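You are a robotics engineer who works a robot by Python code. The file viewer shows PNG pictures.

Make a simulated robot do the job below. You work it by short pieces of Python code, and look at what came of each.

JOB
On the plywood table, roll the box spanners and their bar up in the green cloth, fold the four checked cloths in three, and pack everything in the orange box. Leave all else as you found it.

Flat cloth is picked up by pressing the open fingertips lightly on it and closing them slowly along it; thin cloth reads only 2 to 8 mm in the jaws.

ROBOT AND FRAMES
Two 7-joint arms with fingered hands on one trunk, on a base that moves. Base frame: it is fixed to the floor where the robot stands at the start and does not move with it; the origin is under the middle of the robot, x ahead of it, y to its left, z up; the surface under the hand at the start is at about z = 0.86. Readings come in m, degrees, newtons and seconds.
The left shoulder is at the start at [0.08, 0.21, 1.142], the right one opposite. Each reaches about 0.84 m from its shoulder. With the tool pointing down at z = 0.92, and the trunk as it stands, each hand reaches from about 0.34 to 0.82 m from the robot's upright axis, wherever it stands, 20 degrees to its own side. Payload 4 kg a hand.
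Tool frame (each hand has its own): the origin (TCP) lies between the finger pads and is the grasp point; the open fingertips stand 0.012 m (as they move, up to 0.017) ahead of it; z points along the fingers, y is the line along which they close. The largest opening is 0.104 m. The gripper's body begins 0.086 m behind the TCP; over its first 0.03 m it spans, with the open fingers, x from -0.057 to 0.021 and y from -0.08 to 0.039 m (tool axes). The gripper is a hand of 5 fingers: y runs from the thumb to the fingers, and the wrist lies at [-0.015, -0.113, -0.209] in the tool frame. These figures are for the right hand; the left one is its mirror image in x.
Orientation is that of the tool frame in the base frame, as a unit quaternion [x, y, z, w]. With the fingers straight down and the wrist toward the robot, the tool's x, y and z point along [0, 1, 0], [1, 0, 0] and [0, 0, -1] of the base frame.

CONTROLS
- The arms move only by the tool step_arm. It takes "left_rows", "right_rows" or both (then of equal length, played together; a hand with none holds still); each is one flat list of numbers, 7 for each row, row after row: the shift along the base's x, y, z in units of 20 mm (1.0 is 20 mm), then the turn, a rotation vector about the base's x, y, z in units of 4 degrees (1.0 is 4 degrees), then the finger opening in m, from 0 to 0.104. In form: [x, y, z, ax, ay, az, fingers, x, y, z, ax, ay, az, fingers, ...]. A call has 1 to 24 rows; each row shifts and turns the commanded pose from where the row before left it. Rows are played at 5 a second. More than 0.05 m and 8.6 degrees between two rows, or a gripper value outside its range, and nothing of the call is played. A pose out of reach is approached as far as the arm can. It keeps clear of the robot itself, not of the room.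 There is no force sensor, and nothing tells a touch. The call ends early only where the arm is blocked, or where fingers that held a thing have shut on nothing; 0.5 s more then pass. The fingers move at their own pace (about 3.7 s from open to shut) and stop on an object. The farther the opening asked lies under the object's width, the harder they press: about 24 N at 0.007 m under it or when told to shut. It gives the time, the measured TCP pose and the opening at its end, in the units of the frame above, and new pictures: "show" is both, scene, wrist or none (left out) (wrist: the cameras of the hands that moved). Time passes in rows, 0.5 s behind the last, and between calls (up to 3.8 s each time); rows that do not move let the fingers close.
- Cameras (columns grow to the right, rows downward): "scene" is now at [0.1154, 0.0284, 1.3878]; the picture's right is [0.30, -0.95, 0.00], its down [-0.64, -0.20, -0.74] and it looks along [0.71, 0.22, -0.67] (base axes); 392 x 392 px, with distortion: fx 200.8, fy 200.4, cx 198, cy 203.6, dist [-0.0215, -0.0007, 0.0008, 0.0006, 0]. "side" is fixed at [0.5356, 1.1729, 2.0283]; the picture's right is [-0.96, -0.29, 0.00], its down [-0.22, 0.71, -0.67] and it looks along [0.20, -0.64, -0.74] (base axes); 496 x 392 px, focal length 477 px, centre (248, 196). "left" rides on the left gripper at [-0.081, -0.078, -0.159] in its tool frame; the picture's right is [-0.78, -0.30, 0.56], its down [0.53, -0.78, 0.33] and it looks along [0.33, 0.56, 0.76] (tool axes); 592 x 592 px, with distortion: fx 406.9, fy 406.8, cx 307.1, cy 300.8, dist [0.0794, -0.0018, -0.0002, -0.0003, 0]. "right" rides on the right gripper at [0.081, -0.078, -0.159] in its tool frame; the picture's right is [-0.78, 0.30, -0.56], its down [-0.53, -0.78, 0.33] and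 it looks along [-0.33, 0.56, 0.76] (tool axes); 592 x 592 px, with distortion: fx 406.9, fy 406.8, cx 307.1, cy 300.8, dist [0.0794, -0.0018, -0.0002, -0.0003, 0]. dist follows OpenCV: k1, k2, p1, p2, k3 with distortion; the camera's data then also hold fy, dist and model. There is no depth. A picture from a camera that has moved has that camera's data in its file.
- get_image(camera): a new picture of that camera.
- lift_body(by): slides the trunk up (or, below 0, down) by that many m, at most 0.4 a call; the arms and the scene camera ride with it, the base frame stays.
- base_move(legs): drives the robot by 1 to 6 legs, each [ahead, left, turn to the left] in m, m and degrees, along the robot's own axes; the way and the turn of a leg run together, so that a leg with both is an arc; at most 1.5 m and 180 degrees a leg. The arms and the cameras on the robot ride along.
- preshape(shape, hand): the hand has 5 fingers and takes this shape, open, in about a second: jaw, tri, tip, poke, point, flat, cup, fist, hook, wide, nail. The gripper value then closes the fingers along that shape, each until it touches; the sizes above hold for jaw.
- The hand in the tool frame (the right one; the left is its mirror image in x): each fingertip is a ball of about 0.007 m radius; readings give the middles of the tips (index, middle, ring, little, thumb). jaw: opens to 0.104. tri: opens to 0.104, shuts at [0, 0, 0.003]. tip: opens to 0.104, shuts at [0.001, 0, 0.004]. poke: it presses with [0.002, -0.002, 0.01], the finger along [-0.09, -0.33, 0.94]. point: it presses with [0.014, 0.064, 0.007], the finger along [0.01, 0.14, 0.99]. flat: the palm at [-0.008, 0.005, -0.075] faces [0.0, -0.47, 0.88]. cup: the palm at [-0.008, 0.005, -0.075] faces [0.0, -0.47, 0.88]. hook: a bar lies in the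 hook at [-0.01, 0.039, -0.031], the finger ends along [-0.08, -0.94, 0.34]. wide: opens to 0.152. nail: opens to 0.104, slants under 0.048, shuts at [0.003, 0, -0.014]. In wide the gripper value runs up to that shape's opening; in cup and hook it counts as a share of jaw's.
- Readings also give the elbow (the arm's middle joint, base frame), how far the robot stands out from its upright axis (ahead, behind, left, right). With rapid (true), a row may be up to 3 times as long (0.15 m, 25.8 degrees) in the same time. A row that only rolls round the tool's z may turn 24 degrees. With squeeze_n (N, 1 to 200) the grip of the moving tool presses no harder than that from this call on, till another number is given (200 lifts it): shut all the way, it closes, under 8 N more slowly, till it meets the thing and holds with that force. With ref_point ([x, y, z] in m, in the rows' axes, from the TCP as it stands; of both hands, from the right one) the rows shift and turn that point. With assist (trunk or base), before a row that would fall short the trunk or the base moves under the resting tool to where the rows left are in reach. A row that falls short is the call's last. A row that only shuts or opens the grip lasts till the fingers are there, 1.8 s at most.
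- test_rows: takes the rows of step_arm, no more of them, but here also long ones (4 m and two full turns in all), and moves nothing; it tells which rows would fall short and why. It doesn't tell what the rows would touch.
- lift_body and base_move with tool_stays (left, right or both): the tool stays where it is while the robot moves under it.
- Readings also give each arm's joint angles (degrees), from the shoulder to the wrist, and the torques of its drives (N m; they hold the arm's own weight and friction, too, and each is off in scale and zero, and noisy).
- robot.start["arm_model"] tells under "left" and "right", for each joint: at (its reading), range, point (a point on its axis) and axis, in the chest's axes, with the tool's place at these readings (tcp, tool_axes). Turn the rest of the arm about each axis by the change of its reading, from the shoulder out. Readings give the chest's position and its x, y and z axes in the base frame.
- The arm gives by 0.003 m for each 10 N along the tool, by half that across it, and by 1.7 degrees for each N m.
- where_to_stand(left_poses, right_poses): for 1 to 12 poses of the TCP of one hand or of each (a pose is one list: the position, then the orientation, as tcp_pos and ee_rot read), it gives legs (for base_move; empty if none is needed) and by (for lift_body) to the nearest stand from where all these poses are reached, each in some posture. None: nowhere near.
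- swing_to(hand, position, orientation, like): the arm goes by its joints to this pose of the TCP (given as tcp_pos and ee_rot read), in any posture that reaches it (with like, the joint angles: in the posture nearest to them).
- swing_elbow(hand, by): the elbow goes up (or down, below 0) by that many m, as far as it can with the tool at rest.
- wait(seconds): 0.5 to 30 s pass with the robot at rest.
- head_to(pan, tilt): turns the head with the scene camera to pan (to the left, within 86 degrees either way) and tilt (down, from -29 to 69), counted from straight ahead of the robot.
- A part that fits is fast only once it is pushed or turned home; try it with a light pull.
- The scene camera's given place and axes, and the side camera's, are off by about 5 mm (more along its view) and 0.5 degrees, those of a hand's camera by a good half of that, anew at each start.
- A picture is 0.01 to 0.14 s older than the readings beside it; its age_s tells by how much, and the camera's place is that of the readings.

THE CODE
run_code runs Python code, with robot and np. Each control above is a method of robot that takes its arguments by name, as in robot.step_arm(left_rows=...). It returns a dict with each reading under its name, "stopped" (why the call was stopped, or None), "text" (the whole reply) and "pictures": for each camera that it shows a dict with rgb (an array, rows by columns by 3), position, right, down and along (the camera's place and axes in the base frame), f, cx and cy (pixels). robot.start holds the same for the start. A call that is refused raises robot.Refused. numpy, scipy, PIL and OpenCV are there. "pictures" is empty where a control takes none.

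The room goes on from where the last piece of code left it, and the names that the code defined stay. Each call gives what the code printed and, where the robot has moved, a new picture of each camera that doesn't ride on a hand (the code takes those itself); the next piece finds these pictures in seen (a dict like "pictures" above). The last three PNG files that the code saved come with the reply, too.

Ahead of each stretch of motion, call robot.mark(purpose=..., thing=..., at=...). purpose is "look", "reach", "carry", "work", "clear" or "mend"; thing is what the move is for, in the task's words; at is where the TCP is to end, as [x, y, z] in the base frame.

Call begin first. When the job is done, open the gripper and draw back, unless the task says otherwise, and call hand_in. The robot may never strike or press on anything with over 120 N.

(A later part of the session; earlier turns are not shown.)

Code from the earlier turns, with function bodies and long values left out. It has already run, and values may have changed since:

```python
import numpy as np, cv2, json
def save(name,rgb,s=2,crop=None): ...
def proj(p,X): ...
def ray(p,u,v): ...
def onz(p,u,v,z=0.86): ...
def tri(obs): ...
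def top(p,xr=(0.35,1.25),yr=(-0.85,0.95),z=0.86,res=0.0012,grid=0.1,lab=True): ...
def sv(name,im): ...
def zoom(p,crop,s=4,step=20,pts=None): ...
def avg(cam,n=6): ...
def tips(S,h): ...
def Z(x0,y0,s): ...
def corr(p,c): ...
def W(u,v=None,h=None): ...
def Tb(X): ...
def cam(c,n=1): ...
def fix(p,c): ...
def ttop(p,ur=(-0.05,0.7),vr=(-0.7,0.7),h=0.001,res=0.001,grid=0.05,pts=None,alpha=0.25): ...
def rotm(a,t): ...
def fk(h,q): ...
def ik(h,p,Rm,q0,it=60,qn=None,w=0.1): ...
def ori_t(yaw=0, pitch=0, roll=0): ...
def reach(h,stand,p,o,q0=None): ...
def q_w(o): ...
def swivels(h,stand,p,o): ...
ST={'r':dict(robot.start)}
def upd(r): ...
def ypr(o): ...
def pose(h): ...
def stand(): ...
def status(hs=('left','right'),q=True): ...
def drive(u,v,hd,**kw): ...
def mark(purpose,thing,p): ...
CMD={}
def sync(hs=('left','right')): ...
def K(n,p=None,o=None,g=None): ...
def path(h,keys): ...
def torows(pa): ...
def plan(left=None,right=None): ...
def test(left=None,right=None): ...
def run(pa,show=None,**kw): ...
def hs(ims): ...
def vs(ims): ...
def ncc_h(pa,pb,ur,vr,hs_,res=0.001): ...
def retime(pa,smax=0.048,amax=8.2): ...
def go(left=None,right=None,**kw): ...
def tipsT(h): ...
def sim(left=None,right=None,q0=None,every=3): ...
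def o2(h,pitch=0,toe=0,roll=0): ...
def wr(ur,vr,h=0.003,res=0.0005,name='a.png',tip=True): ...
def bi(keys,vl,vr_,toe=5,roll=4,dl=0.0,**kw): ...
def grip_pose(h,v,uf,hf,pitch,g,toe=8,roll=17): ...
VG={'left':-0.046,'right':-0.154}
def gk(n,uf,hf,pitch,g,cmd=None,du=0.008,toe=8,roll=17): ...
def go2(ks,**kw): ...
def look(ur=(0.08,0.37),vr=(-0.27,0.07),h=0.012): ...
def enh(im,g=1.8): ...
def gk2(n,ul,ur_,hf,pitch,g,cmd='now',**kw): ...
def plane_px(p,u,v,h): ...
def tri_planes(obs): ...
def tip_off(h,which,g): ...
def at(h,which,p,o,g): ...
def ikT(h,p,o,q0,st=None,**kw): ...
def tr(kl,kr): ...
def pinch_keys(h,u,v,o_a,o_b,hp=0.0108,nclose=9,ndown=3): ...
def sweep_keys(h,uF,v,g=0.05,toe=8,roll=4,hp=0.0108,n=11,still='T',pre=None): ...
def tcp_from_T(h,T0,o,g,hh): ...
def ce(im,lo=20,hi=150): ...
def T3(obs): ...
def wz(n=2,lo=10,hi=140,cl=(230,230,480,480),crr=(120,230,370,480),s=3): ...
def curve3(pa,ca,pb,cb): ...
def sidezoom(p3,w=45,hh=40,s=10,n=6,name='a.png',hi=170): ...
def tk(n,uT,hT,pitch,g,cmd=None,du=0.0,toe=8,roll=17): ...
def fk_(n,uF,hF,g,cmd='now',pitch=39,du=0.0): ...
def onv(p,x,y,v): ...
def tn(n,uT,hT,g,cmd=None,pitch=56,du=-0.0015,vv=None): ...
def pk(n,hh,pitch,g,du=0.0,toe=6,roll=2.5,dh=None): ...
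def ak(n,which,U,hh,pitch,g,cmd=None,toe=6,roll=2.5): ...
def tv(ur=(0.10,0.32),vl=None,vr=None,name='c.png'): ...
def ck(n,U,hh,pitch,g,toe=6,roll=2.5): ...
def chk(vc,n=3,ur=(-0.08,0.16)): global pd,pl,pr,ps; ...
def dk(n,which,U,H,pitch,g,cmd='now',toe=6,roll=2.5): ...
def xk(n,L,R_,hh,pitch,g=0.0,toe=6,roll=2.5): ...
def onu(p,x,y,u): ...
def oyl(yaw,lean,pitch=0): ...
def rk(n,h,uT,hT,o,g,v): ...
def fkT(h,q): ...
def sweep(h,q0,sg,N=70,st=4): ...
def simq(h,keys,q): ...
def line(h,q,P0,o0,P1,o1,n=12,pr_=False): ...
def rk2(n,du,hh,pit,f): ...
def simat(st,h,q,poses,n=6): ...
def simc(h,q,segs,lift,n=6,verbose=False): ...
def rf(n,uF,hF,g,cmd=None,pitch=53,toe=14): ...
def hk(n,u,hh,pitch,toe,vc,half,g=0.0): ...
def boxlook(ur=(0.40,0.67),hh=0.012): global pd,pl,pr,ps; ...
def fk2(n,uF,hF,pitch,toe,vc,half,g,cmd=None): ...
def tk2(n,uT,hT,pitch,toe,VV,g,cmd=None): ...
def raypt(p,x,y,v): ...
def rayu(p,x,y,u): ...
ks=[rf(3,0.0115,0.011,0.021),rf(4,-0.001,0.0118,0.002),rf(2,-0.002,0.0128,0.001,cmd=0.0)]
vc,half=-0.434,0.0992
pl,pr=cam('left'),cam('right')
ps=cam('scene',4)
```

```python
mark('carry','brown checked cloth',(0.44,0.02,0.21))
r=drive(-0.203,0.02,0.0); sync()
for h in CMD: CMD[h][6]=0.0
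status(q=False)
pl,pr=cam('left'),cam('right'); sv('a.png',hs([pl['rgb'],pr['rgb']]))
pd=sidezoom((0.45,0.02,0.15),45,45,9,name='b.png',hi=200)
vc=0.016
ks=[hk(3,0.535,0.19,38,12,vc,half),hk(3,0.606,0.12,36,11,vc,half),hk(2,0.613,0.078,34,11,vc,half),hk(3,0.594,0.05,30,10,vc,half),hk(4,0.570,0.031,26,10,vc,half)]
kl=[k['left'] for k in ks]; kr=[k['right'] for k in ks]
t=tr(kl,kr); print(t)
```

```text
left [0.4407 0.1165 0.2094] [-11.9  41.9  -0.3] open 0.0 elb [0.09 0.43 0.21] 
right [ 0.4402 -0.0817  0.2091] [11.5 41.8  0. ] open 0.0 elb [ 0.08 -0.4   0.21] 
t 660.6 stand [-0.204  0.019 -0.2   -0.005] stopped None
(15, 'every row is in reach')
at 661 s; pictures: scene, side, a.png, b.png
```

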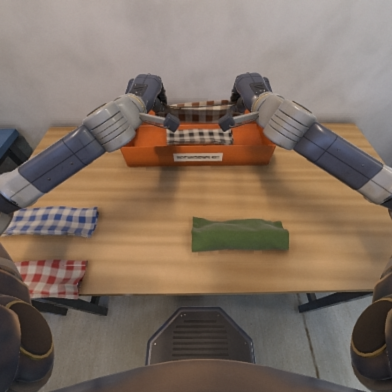

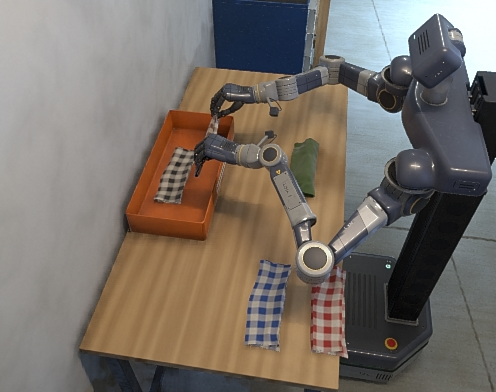

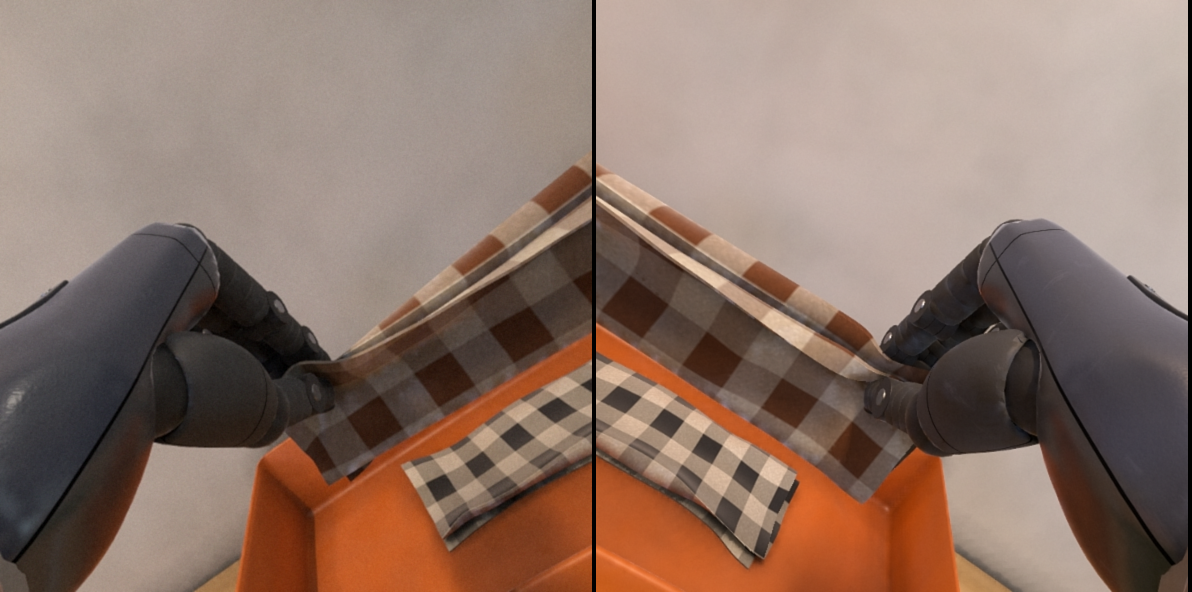

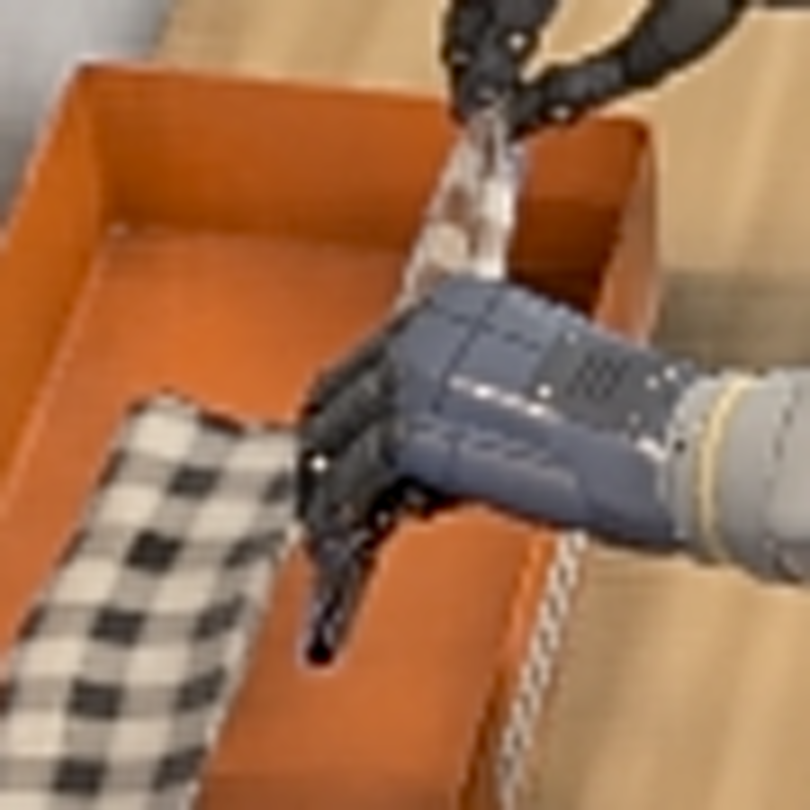

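```python
mark('carry','brown checked cloth',(0.57,vc,0.031))
go(kl,kr); boxlook(hh=0.022)
```

```text
left at [0.5699 0.115  0.0311] [-10.2  26.2   0.2] err mm [-0.1 -0.2  0.1] deg 0.3 open 0.0 q [21, 72, -82, 55, 28, -32, 50] elb [0.14 0.35 0.19]
right at [ 0.5694 -0.0838  0.0309] [ 9.8 25.9  0.2] err mm [-0.6 -0.6 -0.1] deg 0.2 open 0.0 q [21, 73, -83, 54, 30, -31, 48] elb [ 0.14 -0.31  0.19]
at 664 s; pictures: scene, side, a.png, b.png, c.png
```

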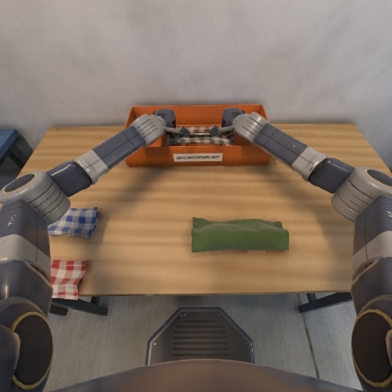

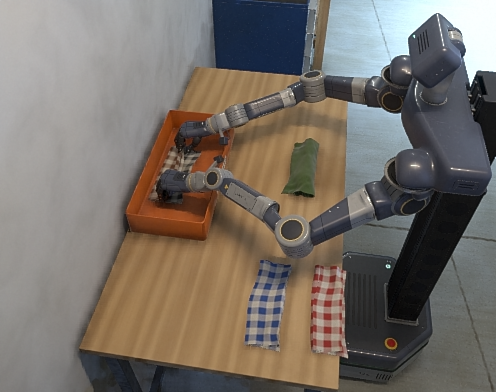

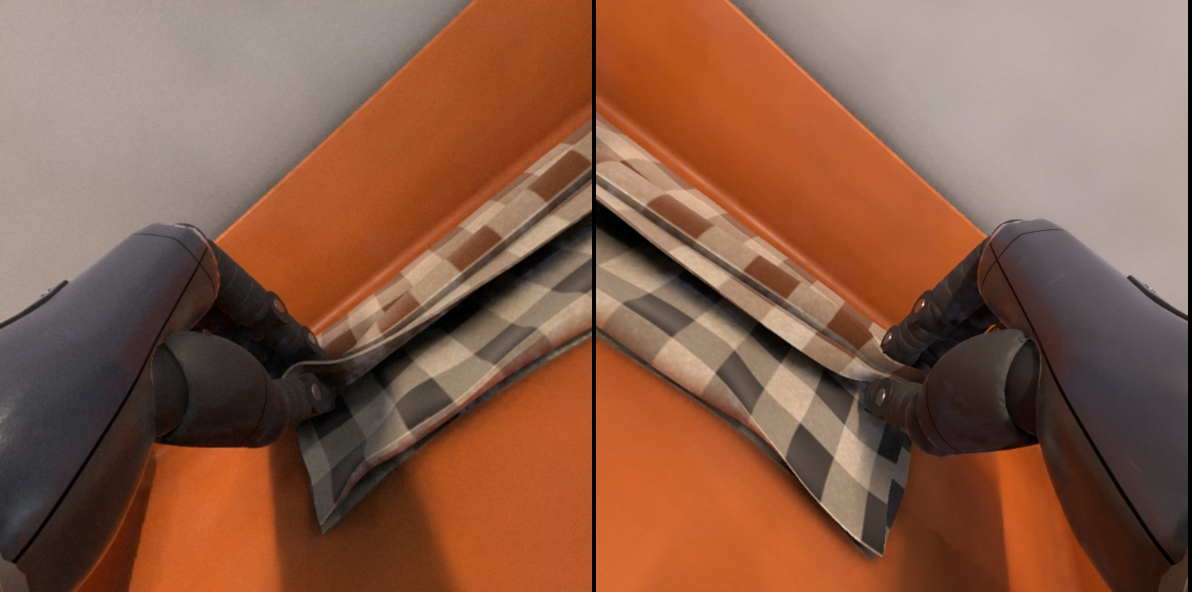

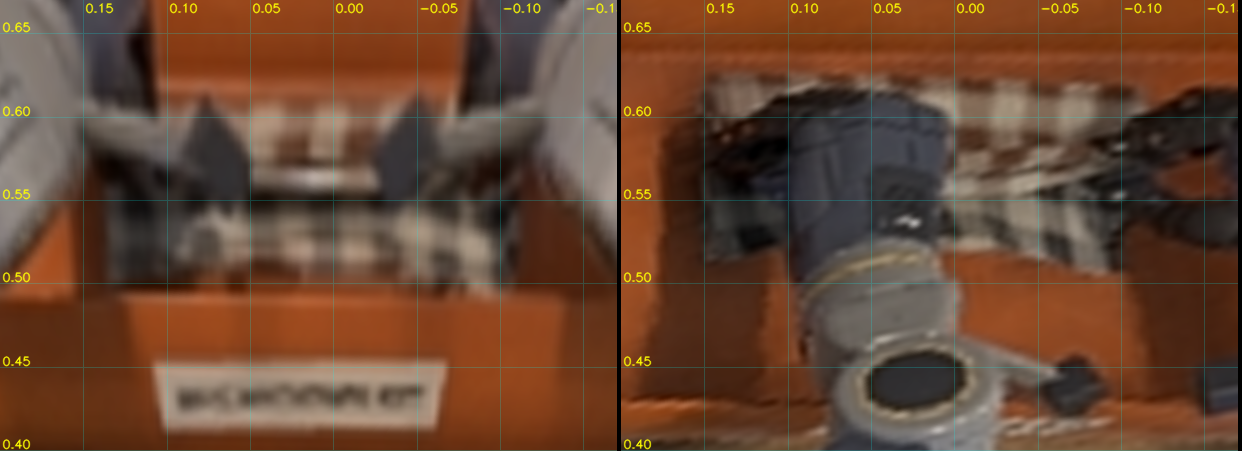

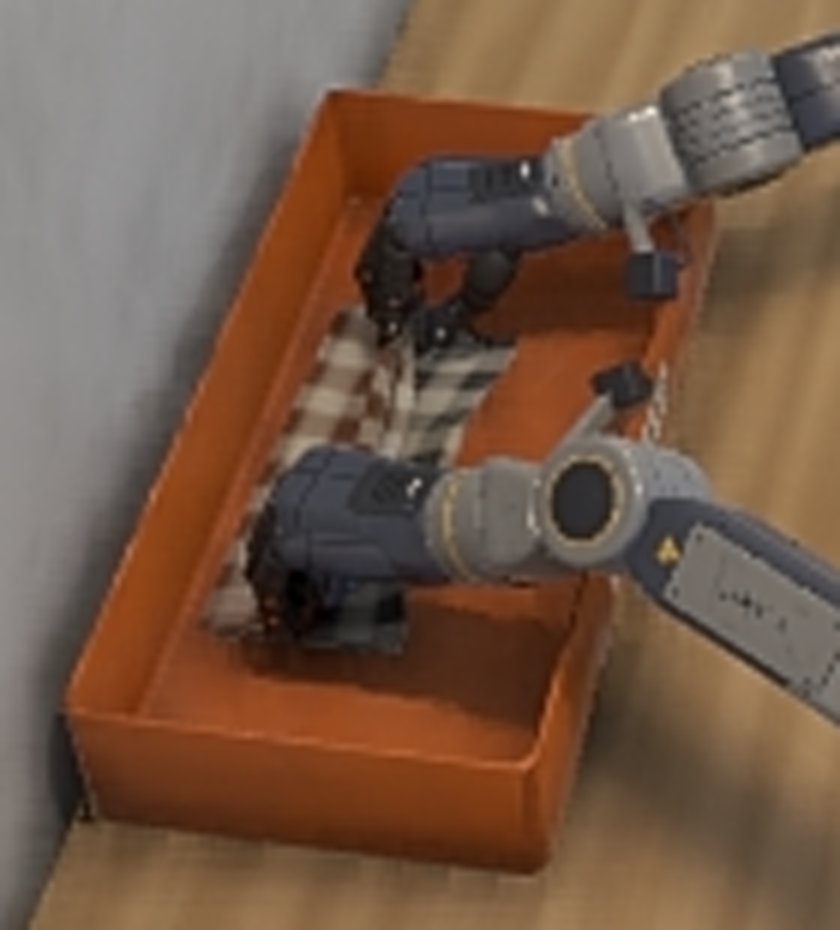

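```python
mark('clear','brown checked cloth',(0.535,vc,0.088))
go2([fk2(3,0.577,0.042,23,10,vc,half,0.018),fk2(2,0.567,0.047,21,10,vc,half,0.024),hk(3,0.535,0.088,18,9,vc,half,0.03)])
boxlook(hh=0.02)
```

```text
left at [0.5351 0.1149 0.088 ] [-9.2 18.  -0. ] err mm [ 0.1 -0.3 -0. ] deg 0.2 open 0.03 q [23, 82, -82, 64, 45, -48, 43] elb [0.15 0.36 0.23]
right at [ 0.5344 -0.083   0.0884] [ 9.3 18.1 -0.1] err mm [-0.6  0.2  0.4] deg 0.3 open 0.03 q [24, 82, -83, 63, 46, -47, 42] elb [ 0.14 -0.33  0.24]
at 666 s; pictures: scene, side, a.png, b.png, c.png
```

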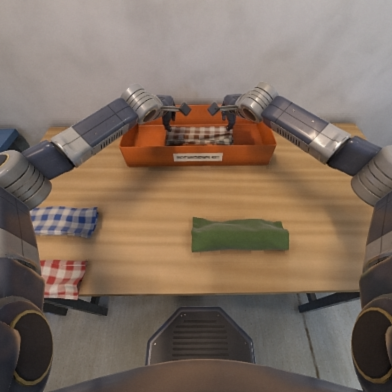

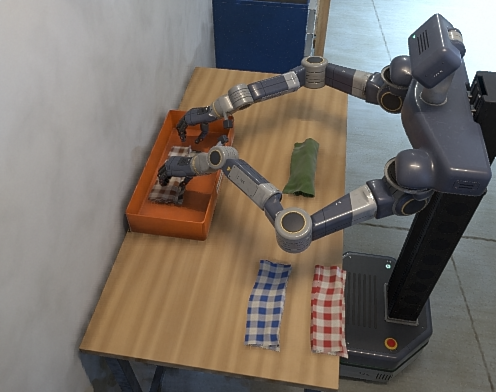

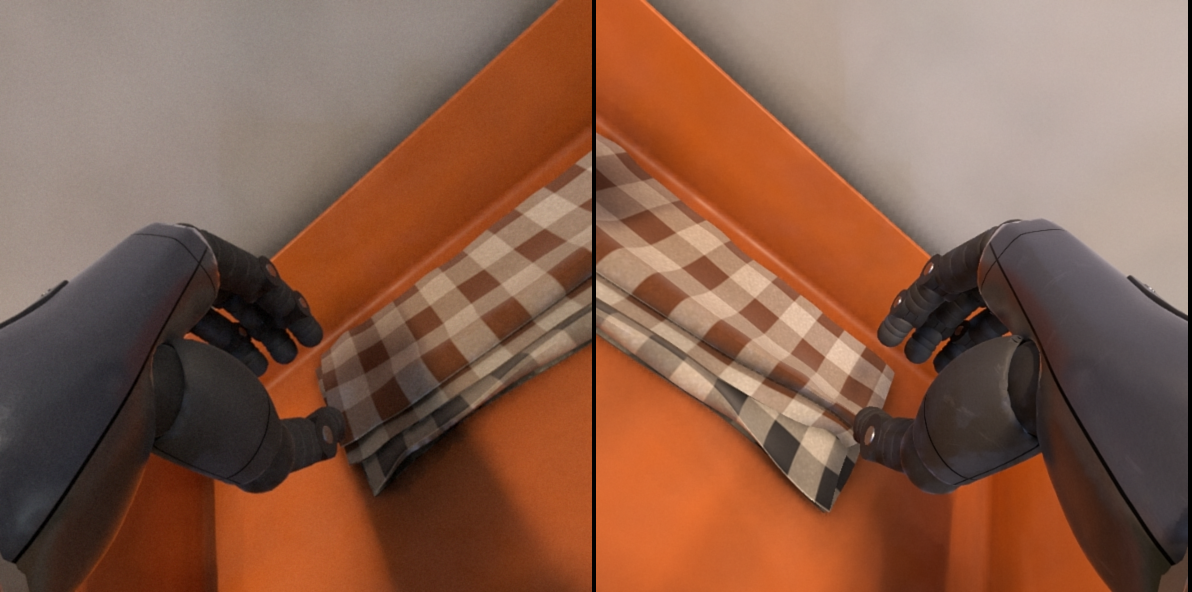

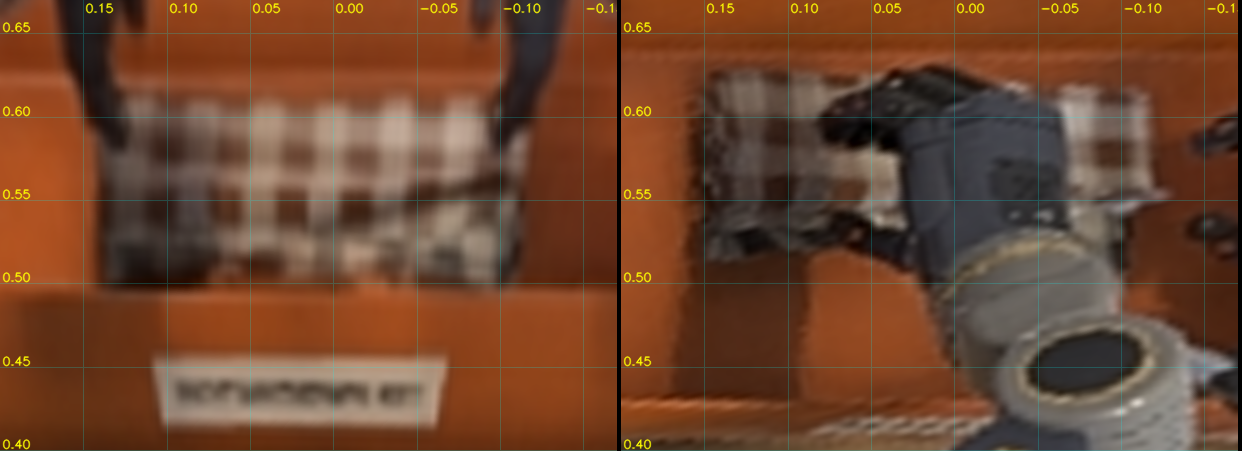

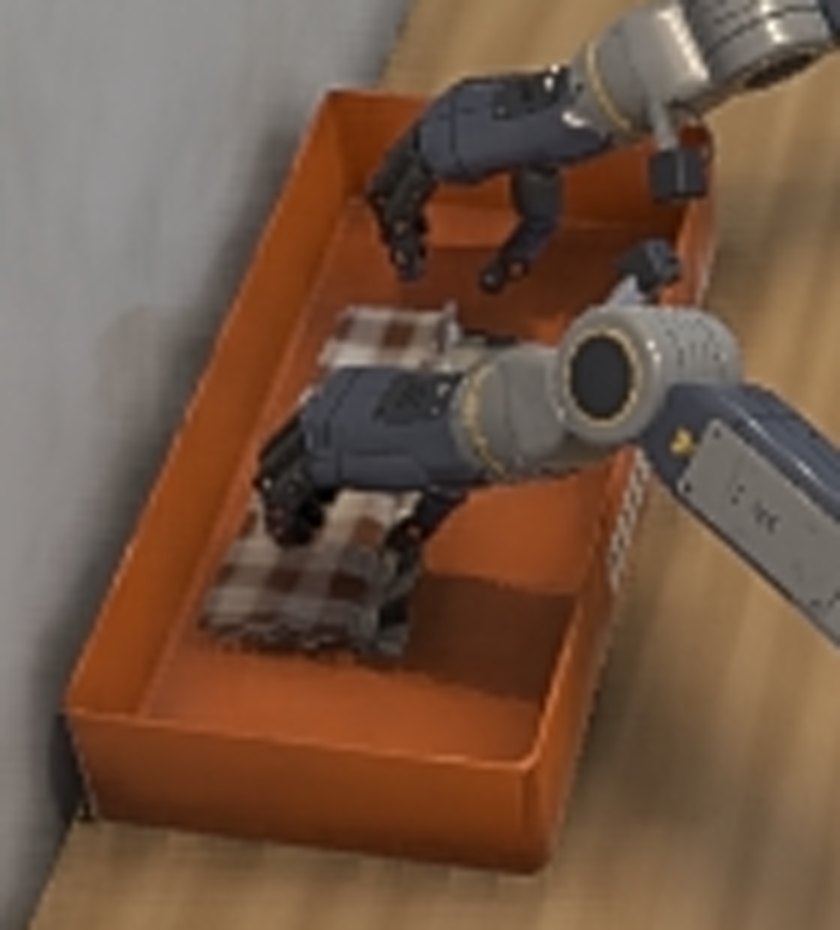

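```python
pr=cam('right',4); pl=cam('left',4)
a=dict(pr); a['rgb']=ce(pr['rgb'],10,210); b=dict(pl); b['rgb']=ce(pl['rgb'],0,170)
sv('a.png',zoom(a,(60,280,320,530),4,20)); sv('b.png',zoom(b,(300,260,560,510),4,20))
pd=sidezoom((0.56,-0.09,0.025),22,16,20,n=12,name='c.png',hi=200)
```

```text
at 666 s; pictures: a.png, b.png, c.png
```

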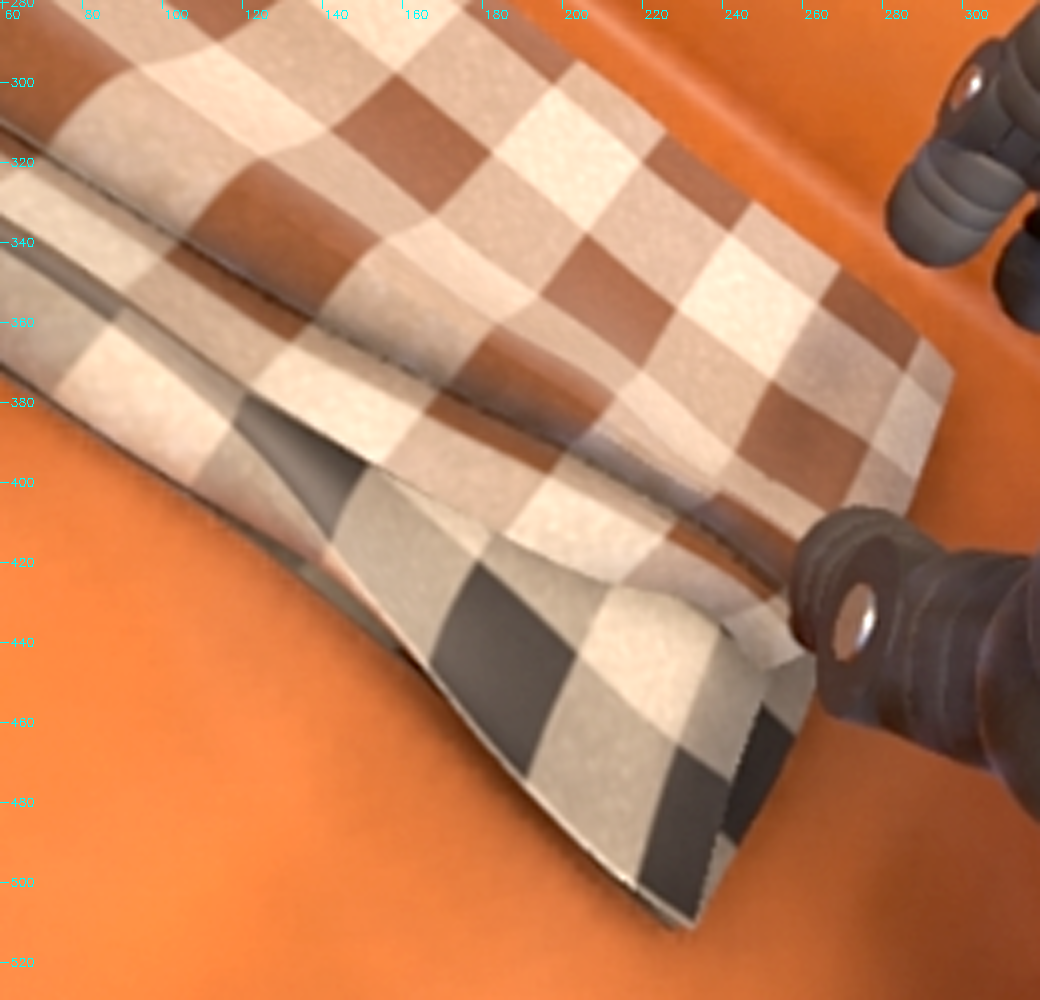

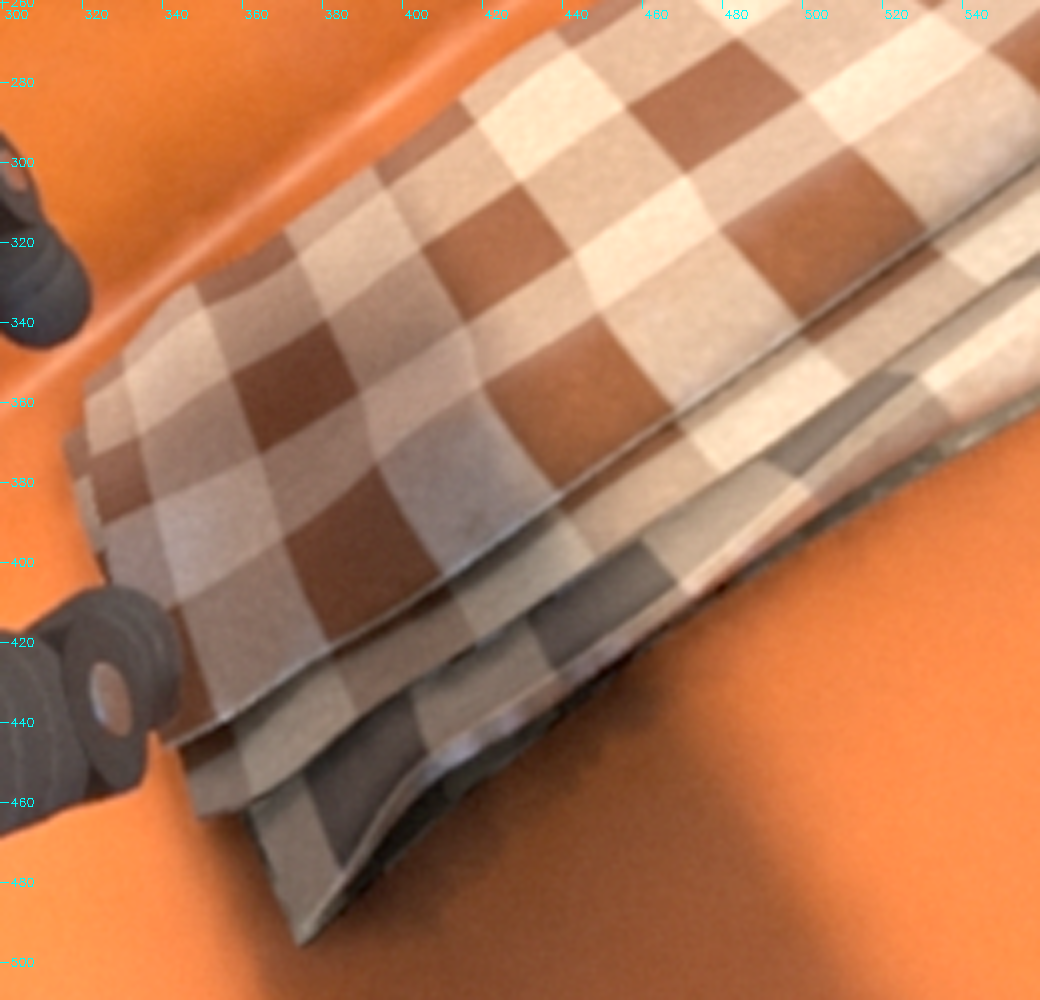

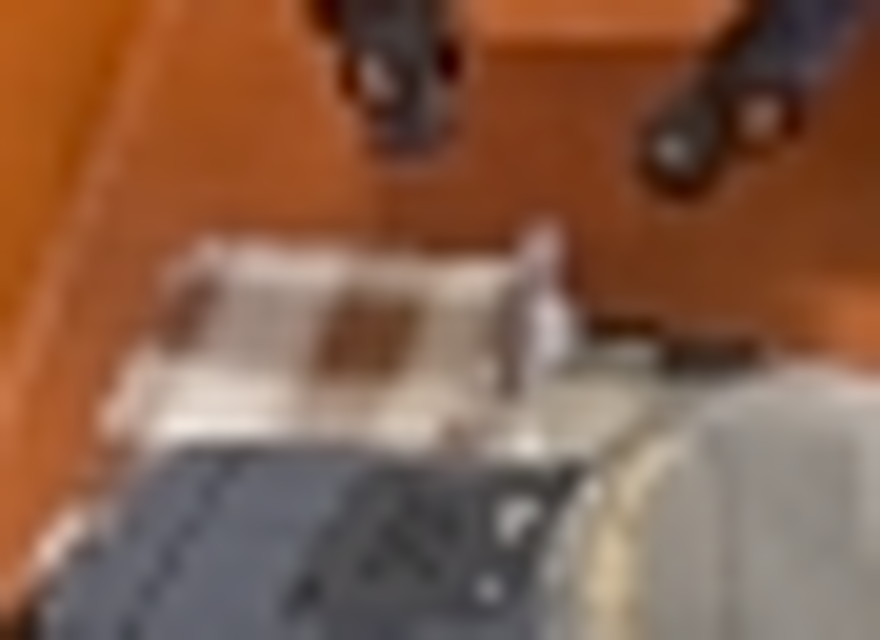

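```python
ps=cam('scene',8); pd=cam('side',8)
sv('a.png',hs([ttop(ps,(0.06,0.24),(-0.24,0.08),0.015,0.0005,0.02,alpha=0.2),ttop(pd,(0.06,0.24),(-0.24,0.08),0.015,0.0005,0.02,alpha=0.2)]))
lift=stand()[3]
for st in ((-0.204,0.019),(-0.235,-0.05),(-0.25,-0.06)):
    for h,s,v in (('left',1,-0.034),('right',-1,-0.142)):
        segs=[(st,[((0.45,v+0.08,0.16),o2(h,12,8,12)),((0.14,v,0.10),o2(h,3,8,17)),((0.135,v,0.017),o2(h,2,8,17)),((0.25,v+0.03,0.15),o2(h,3,8,17)),((0.48,v+0.07,0.15),o2(h,3,8,17)),((0.48,v+0.07,0.025),o2(h,2,8,17))])]
        q,w,out=simc(h,ST['r'][h+'_joint angles'],segs,lift); print(st,h,round(w),out[2],out[4],out[5])
```

```text
(-0.204, 0.019) left 71 ([18, 71, -100, 126, 28, -86, 106], np.float64(0.0), [0.14, 0.33, 0.19]) ([16, 88, -72, 57, 69, -62, 38], np.float64(0.0), [0.16, 0.33, 0.26]) ([16, 76, -78, 56, 63, -51, 38], np.float64(0.0), [0.15, 0.33, 0.2])
(-0.204, 0.019) right 63 ([93, 63, -107, 139, 45, -61, 48], np.float64(0.0), [-0.16, -0.46, 0.14]) ([25, 86, -69, 60, 72, -64, 30], np.float64(0.0), [0.14, -0.33, 0.25]) ([25, 74, -75, 59, 66, -52, 29], np.float64(0.0), [0.12, -0.33, 0.19])
(-0.235, -0.05) left 69 ([40, 69, -101, 129, 29, -75, 91], np.float64(0.0), [0.05, 0.35, 0.18]) ([20, 89, -71, 49, 77, -60, 24], np.float64(0.0), [0.12, 0.28, 0.27]) ([20, 77, -76, 47, 73, -49, 22], np.float64(0.0), [0.11, 0.27, 0.2])
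(-0.235, -0.05) right 66 ([64, 66, -103, 134, 34, -67, 72], np.float64(0.0), [-0.05, -0.52, 0.16]) ([11, 89, -70, 45, 71, -61, 31], np.float64(0.0), [0.13, -0.34, 0.27]) ([11, 77, -75, 44, 67, -49, 30], np.float64(0.0), [0.13, -0.33, 0.2])
(-0.25, -0.06) left 69 ([43, 69, -100, 128, 31, -73, 86], np.float64(0.0), [0.02, 0.36, 0.17]) ([18, 89, -71, 43, 79, -60, 20], np.float64(0.0), [0.11, 0.26, 0.27]) ([18, 77, -74, 41, 76, -49, 17], np.float64(0.0), [0.1, 0.25, 0.21])
(-0.25, -0.06) right 67 ([59, 67, -101, 131, 35, -68, 73], np.float64(0.0), [-0.05, -0.52, 0.16]) ([6, 90, -70, 38, 72, -59, 27], np.float64(0.0), [0.12, -0.32, 0.27]) ([6, 78, -73, 36, 69, -48, 26], np.float64(0.0), [0.12, -0.32, 0.21])
at 666 s; pictures: a.png
```

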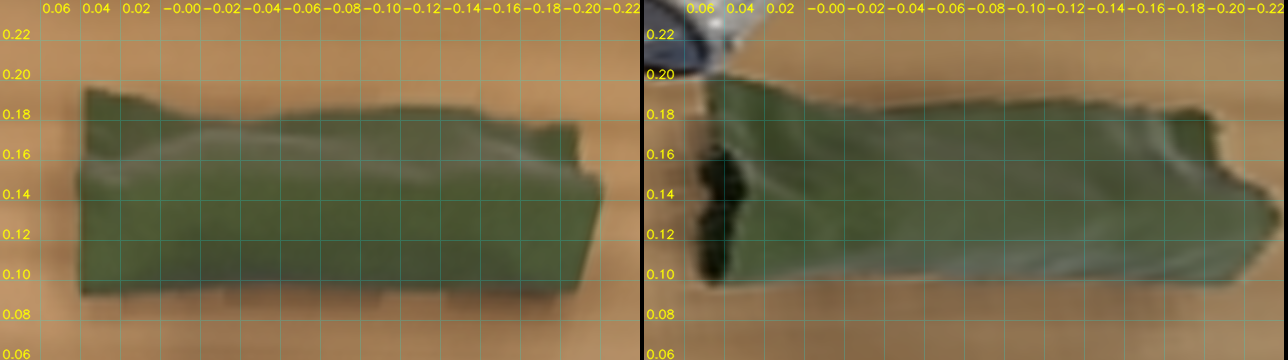

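```python
def bk(n,u,hh,pitch,g,dv=0.0,toe=8,roll=17):
    return {h:K(n,(u[h] if isinstance(u,dict) else u,VG[h]+dv,hh[h] if isinstance(hh,dict) else hh),o2(h,pitch,toe,roll),g) for h in VG}
mark('reach','green cloth roll',(0.135,-0.088,0.085))
ks=[hk(3,0.50,0.15,15,9,vc,0.092,0.06)]
go2(ks)
r=drive(-0.237,-0.06,0.0); sync()
for h in CMD: CMD[h][6]=0.06
status(q=False)
ks=[bk(4,0.30,0.15,8,0.084,0.012,8,12),bk(6,0.137,0.085,2,0.084)]
ks[0]['left'][1]; 
kl=[k['left'] for k in ks]; kr=[k['right'] for k in ks]
pa=retime(plan(kl,kr))
cams={}
for h,s in (('left',-1),('right',1)): cams[h]=np.array([x[:3]+ori_t(*x[3:6]).apply([s*0.081,-0.078,-0.159]) for x in pa[h]])
print((cams['left']-cams['right'])[:,1].round(3)); print(tr(kl,kr))
```

```text
left at [0.4998 0.1074 0.1498] [-9.1 15.1  0. ] err mm [-0.2 -0.6 -0.2] deg 0.2 open 0.059 q [25, 89, -79, 71, 52, -59, 43] elb [0.14 0.37 0.27]
right at [ 0.4999 -0.077   0.1505] [ 8.7 14.9 -0. ] err mm [-0.1 -1.   0.5] deg 0.3 open 0.059 q [25, 89, -79, 70, 53, -58, 42] elb [ 0.14 -0.34  0.27]
left [0.4663 0.0321 0.1505] [-8.8 15.1 -0. ] open 0.059 elb [0.11 0.3  0.27] 
right [ 0.4668 -0.1522  0.1502] [ 9.1 14.9  0. ] open 0.0592 elb [ 0.11 -0.41  0.27] 
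t 669.0 stand [-0.231 -0.061  0.2   -0.003] stopped None
[0.061 0.056 0.049 0.043 0.039 0.041 0.046 0.051 0.057 0.062 0.066 0.068]
(11, 'every row is in reach')
at 669 s; pictures: scene, side
```

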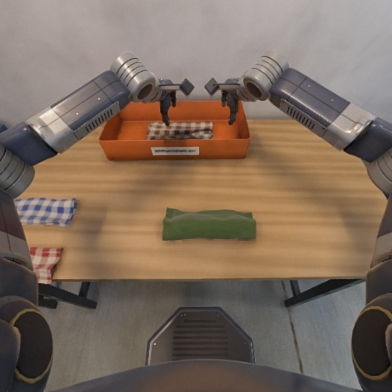

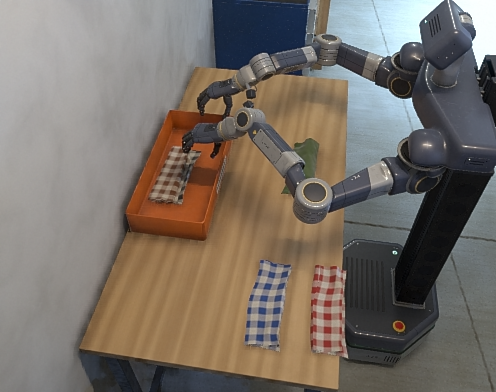

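```python
via={h:K(5,(0.29,VG[h]+0.012+s*0.012,0.15),o2(h,8,8,15),0.084) for h,s in (('left',1),('right',-1))}
ks=[via,bk(5,0.137,0.085,2,0.084)]
kl=[k['left'] for k in ks]; kr=[k['right'] for k in ks]
pa=retime(plan(kl,kr))
for h,s in (('left',-1),('right',1)): cams[h]=np.array([x[:3]+ori_t(*x[3:6]).apply([s*0.081,-0.078,-0.159]) for x in pa[h]])
print((cams['left']-cams['right'])[:,1].round(3))
go(kl,kr)
pl,pr=cam('left',3),cam('right',3)
a=dict(pl); a['rgb']=ce(pl['rgb'],0,170); b=dict(pr); b['rgb']=ce(pr['rgb'],0,190)
sv('a.png',hs([a['rgb'],b['rgb']]))
sv('b.png',hs([ttop(a,(0.07,0.23),(-0.16,0.06),0.01,0.0004,0.02,alpha=0.2),ttop(b,(0.07,0.23),(-0.23,-0.01),0.01,0.0004,0.02,alpha=0.2)]))
print(tipsT('left').round(3),tipsT('right').round(3))
```

```text
[0.061 0.063 0.068 0.073 0.078 0.08  0.078 0.075 0.072 0.07  0.068]
left at [ 0.1366 -0.0341  0.0856] [ -7.8   2.  -16.6] err mm [-0.4 -0.1  0.6] deg 0.3 open 0.0833 q [38, 76, -85, 133, 46, -84, 88] elb [0.06 0.35 0.21]
right at [ 0.1365 -0.1415  0.0856] [ 8.1  2.3 16.7] err mm [-0.5  0.5  0.6] deg 0.3 open 0.083 q [56, 75, -85, 137, 51, -77, 76] elb [-0.01 -0.52  0.2 ]
[[ 0.185 -0.048  0.086]
 [ 0.187 -0.031  0.08 ]
 [ 0.189 -0.015  0.079]
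 [ 0.189  0.003  0.088]
 [ 0.087 -0.027  0.082]] [[ 0.184 -0.128  0.085]
 [ 0.187 -0.144  0.08 ]
 [ 0.189 -0.161  0.079]
 [ 0.189 -0.179  0.089]
 [ 0.087 -0.148  0.081]]
at 671 s; pictures: scene, side, a.png, b.png
```

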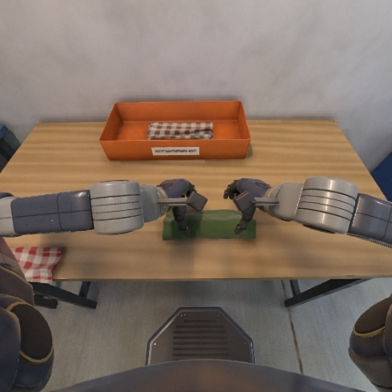

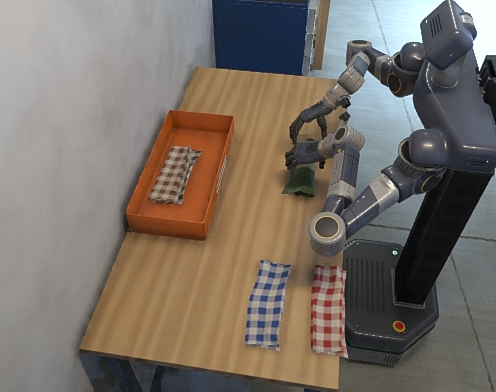

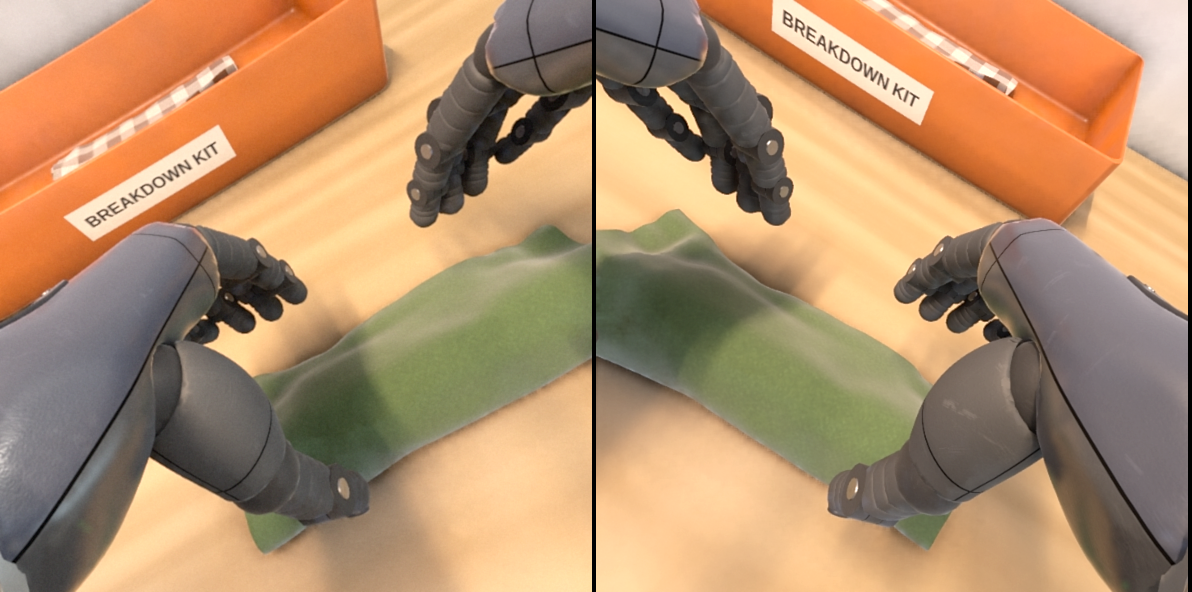

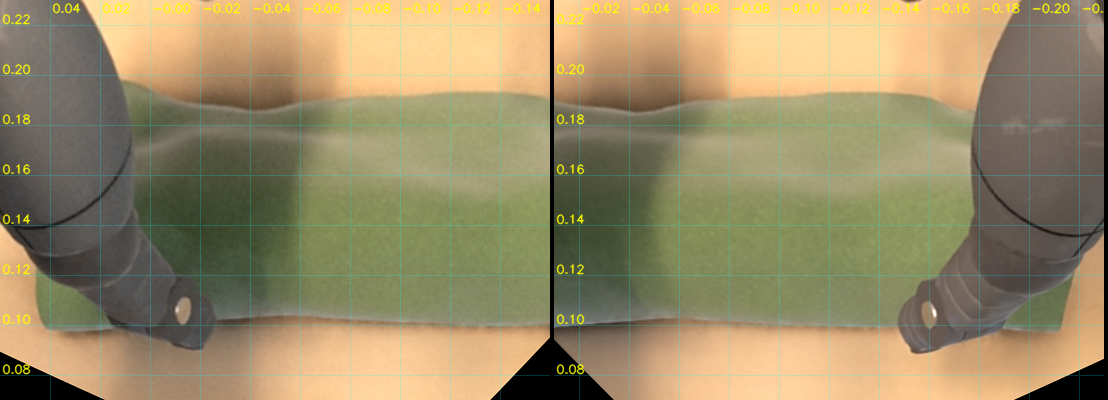

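```python
mark('reach','green cloth roll',(0.136,-0.088,0.018))
go2([gk(4,0.188,0.032,2,0.084,du=-0.002),gk(3,0.186,0.0135,2,0.084,du=-0.002)])
print(tipsT('left').round(3),tipsT('right').round(3))
mark('work','green cloth roll',(0.136,-0.088,0.018))
P_={h:CMD[h][:3].copy() for h in VG}
go2([{h:K(9,P_[h]+[0.0,0,0.0005],None,0.0) for h in VG}],squeeze_n=14)
print(tipsT('left').round(3),tipsT('right').round(3))
pl,pr=cam('left',2),cam('right',2)
a=dict(pl); a['rgb']=ce(pl['rgb'],0,170); b=dict(pr); b['rgb']=ce(pr['rgb'],0,190)
sv('a.png',hs([a['rgb'],b['rgb']]))
pd=sidezoom((0.135,-0.06,0.02),35,40,11,n=8,name='b.png',hi=150)
```

```text
left at [ 0.1355 -0.0339  0.0195] [ -7.8   2.1 -16.5] err mm [-0.5  0.1  1. ] deg 0.3 open 0.0835 q [42, 68, -101, 131, 29, -76, 90] elb [0.04 0.35 0.17]
right at [ 0.138  -0.1423  0.0199] [ 8.   2.4 16.7] err mm [ 0.  -0.3  1.4] deg 0.4 open 0.0835 q [62, 66, -103, 134, 33, -68, 74] elb [-0.04 -0.52  0.16]
[[ 0.183 -0.048  0.02 ]
 [ 0.187 -0.032  0.015]
 [ 0.188 -0.015  0.013]
 [ 0.188  0.003  0.022]
 [ 0.086 -0.027  0.015]] [[ 0.187 -0.129  0.02 ]
 [ 0.188 -0.145  0.015]
 [ 0.191 -0.161  0.014]
 [ 0.19  -0.18   0.023]
 [ 0.089 -0.148  0.015]]
left at [ 0.1352 -0.0341  0.0229] [ -7.9   2.3 -16.6] err mm [-0.7 -0.1  3.9] deg 0.4 open 0.0503 q [42, 69, -100, 131, 30, -76, 90] elb [0.04 0.35 0.17]
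right at [ 0.1364 -0.1422  0.024 ] [ 8.3  2.5 16.7] err mm [-1.6 -0.2  5. ] deg 0.6 open 0.035 q [62, 66, -102, 134, 34, -68, 74] elb [-0.04 -0.52  0.16]
[[ 0.157 -0.044  0.021]
 [ 0.161 -0.028  0.017]
 [ 0.158 -0.01   0.015]
 [ 0.172  0.006  0.023]
 [ 0.092 -0.032  0.019]] [[ 0.162 -0.131  0.023]
 [ 0.156 -0.149  0.015]
 [ 0.158 -0.166  0.016]
 [ 0.159 -0.184  0.024]
 [ 0.101 -0.145  0.02 ]]
at 679 s; pictures: scene, side, a.png, b.png
```

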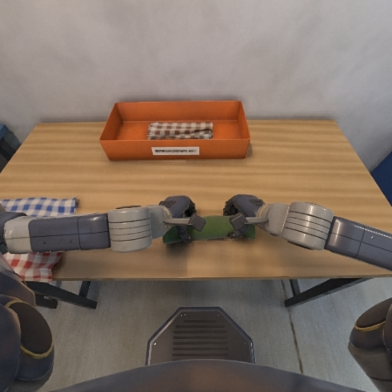

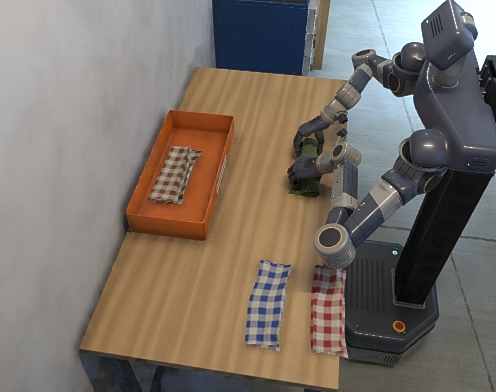

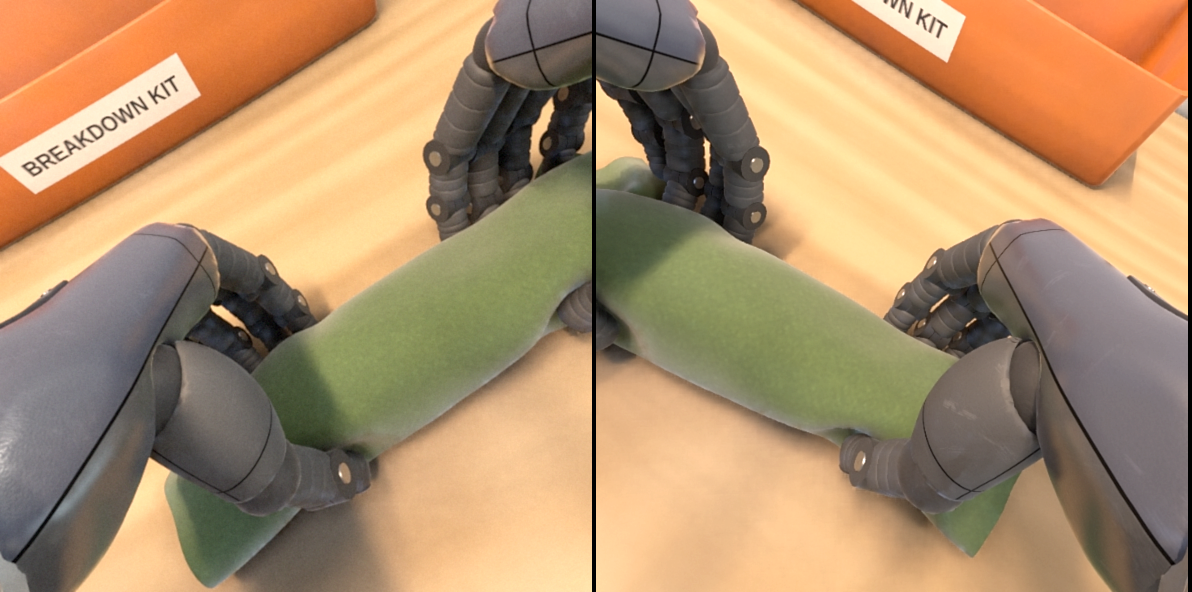

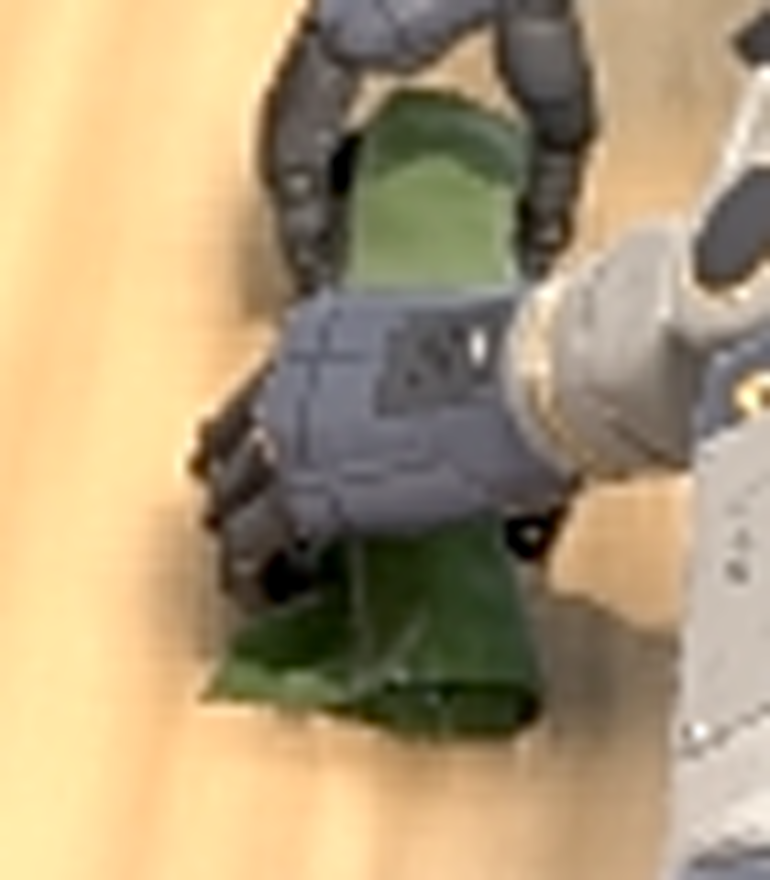

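```python
mark('carry','green cloth roll',(0.136,-0.088,0.05))
go2([{h:K(2,P_[h]+[0.0,0,0.004],None,0.0) for h in VG},{h:K(6,P_[h]+[0.0,0,0.035],None,0.0) for h in VG}],squeeze_n=18)
print(tipsT('left').round(3),tipsT('right').round(3))
pl,pr=cam('left',2),cam('right',2)
a=dict(pl); a['rgb']=ce(pl['rgb'],0,170); b=dict(pr); b['rgb']=ce(pr['rgb'],0,190)
sv('a.png',hs([a['rgb'],b['rgb']]))
pd=sidezoom((0.135,-0.06,0.04),35,40,11,n=8,name='b.png',hi=150)
ps=cam('scene',4); sv('c.png',zoom(ps,(140,170,280,270),7,20))
```

```text
left at [ 0.1354 -0.0344  0.0534] [ -7.7   1.9 -16.4] err mm [-0.6 -0.4 -0.1] deg 0.4 open 0.0225 q [39, 73, -93, 132, 38, -81, 90] elb [0.05 0.35 0.19]
right at [ 0.1372 -0.1419  0.0533] [ 8.1  2.3 16.6] err mm [-0.8  0.1 -0.2] deg 0.4 open 0.0235 q [59, 70, -94, 136, 42, -73, 75] elb [-0.03 -0.52  0.18]
[[ 0.154 -0.044  0.049]
 [ 0.153 -0.026  0.045]
 [ 0.154 -0.01   0.047]
 [ 0.164  0.007  0.053]
 [ 0.11  -0.034  0.052]] [[ 0.159 -0.133  0.054]
 [ 0.151 -0.147  0.043]
 [ 0.158 -0.166  0.046]
 [ 0.156 -0.185  0.052]
 [ 0.117 -0.142  0.051]]
at 684 s; pictures: scene, side, a.png, b.png, c.png
```

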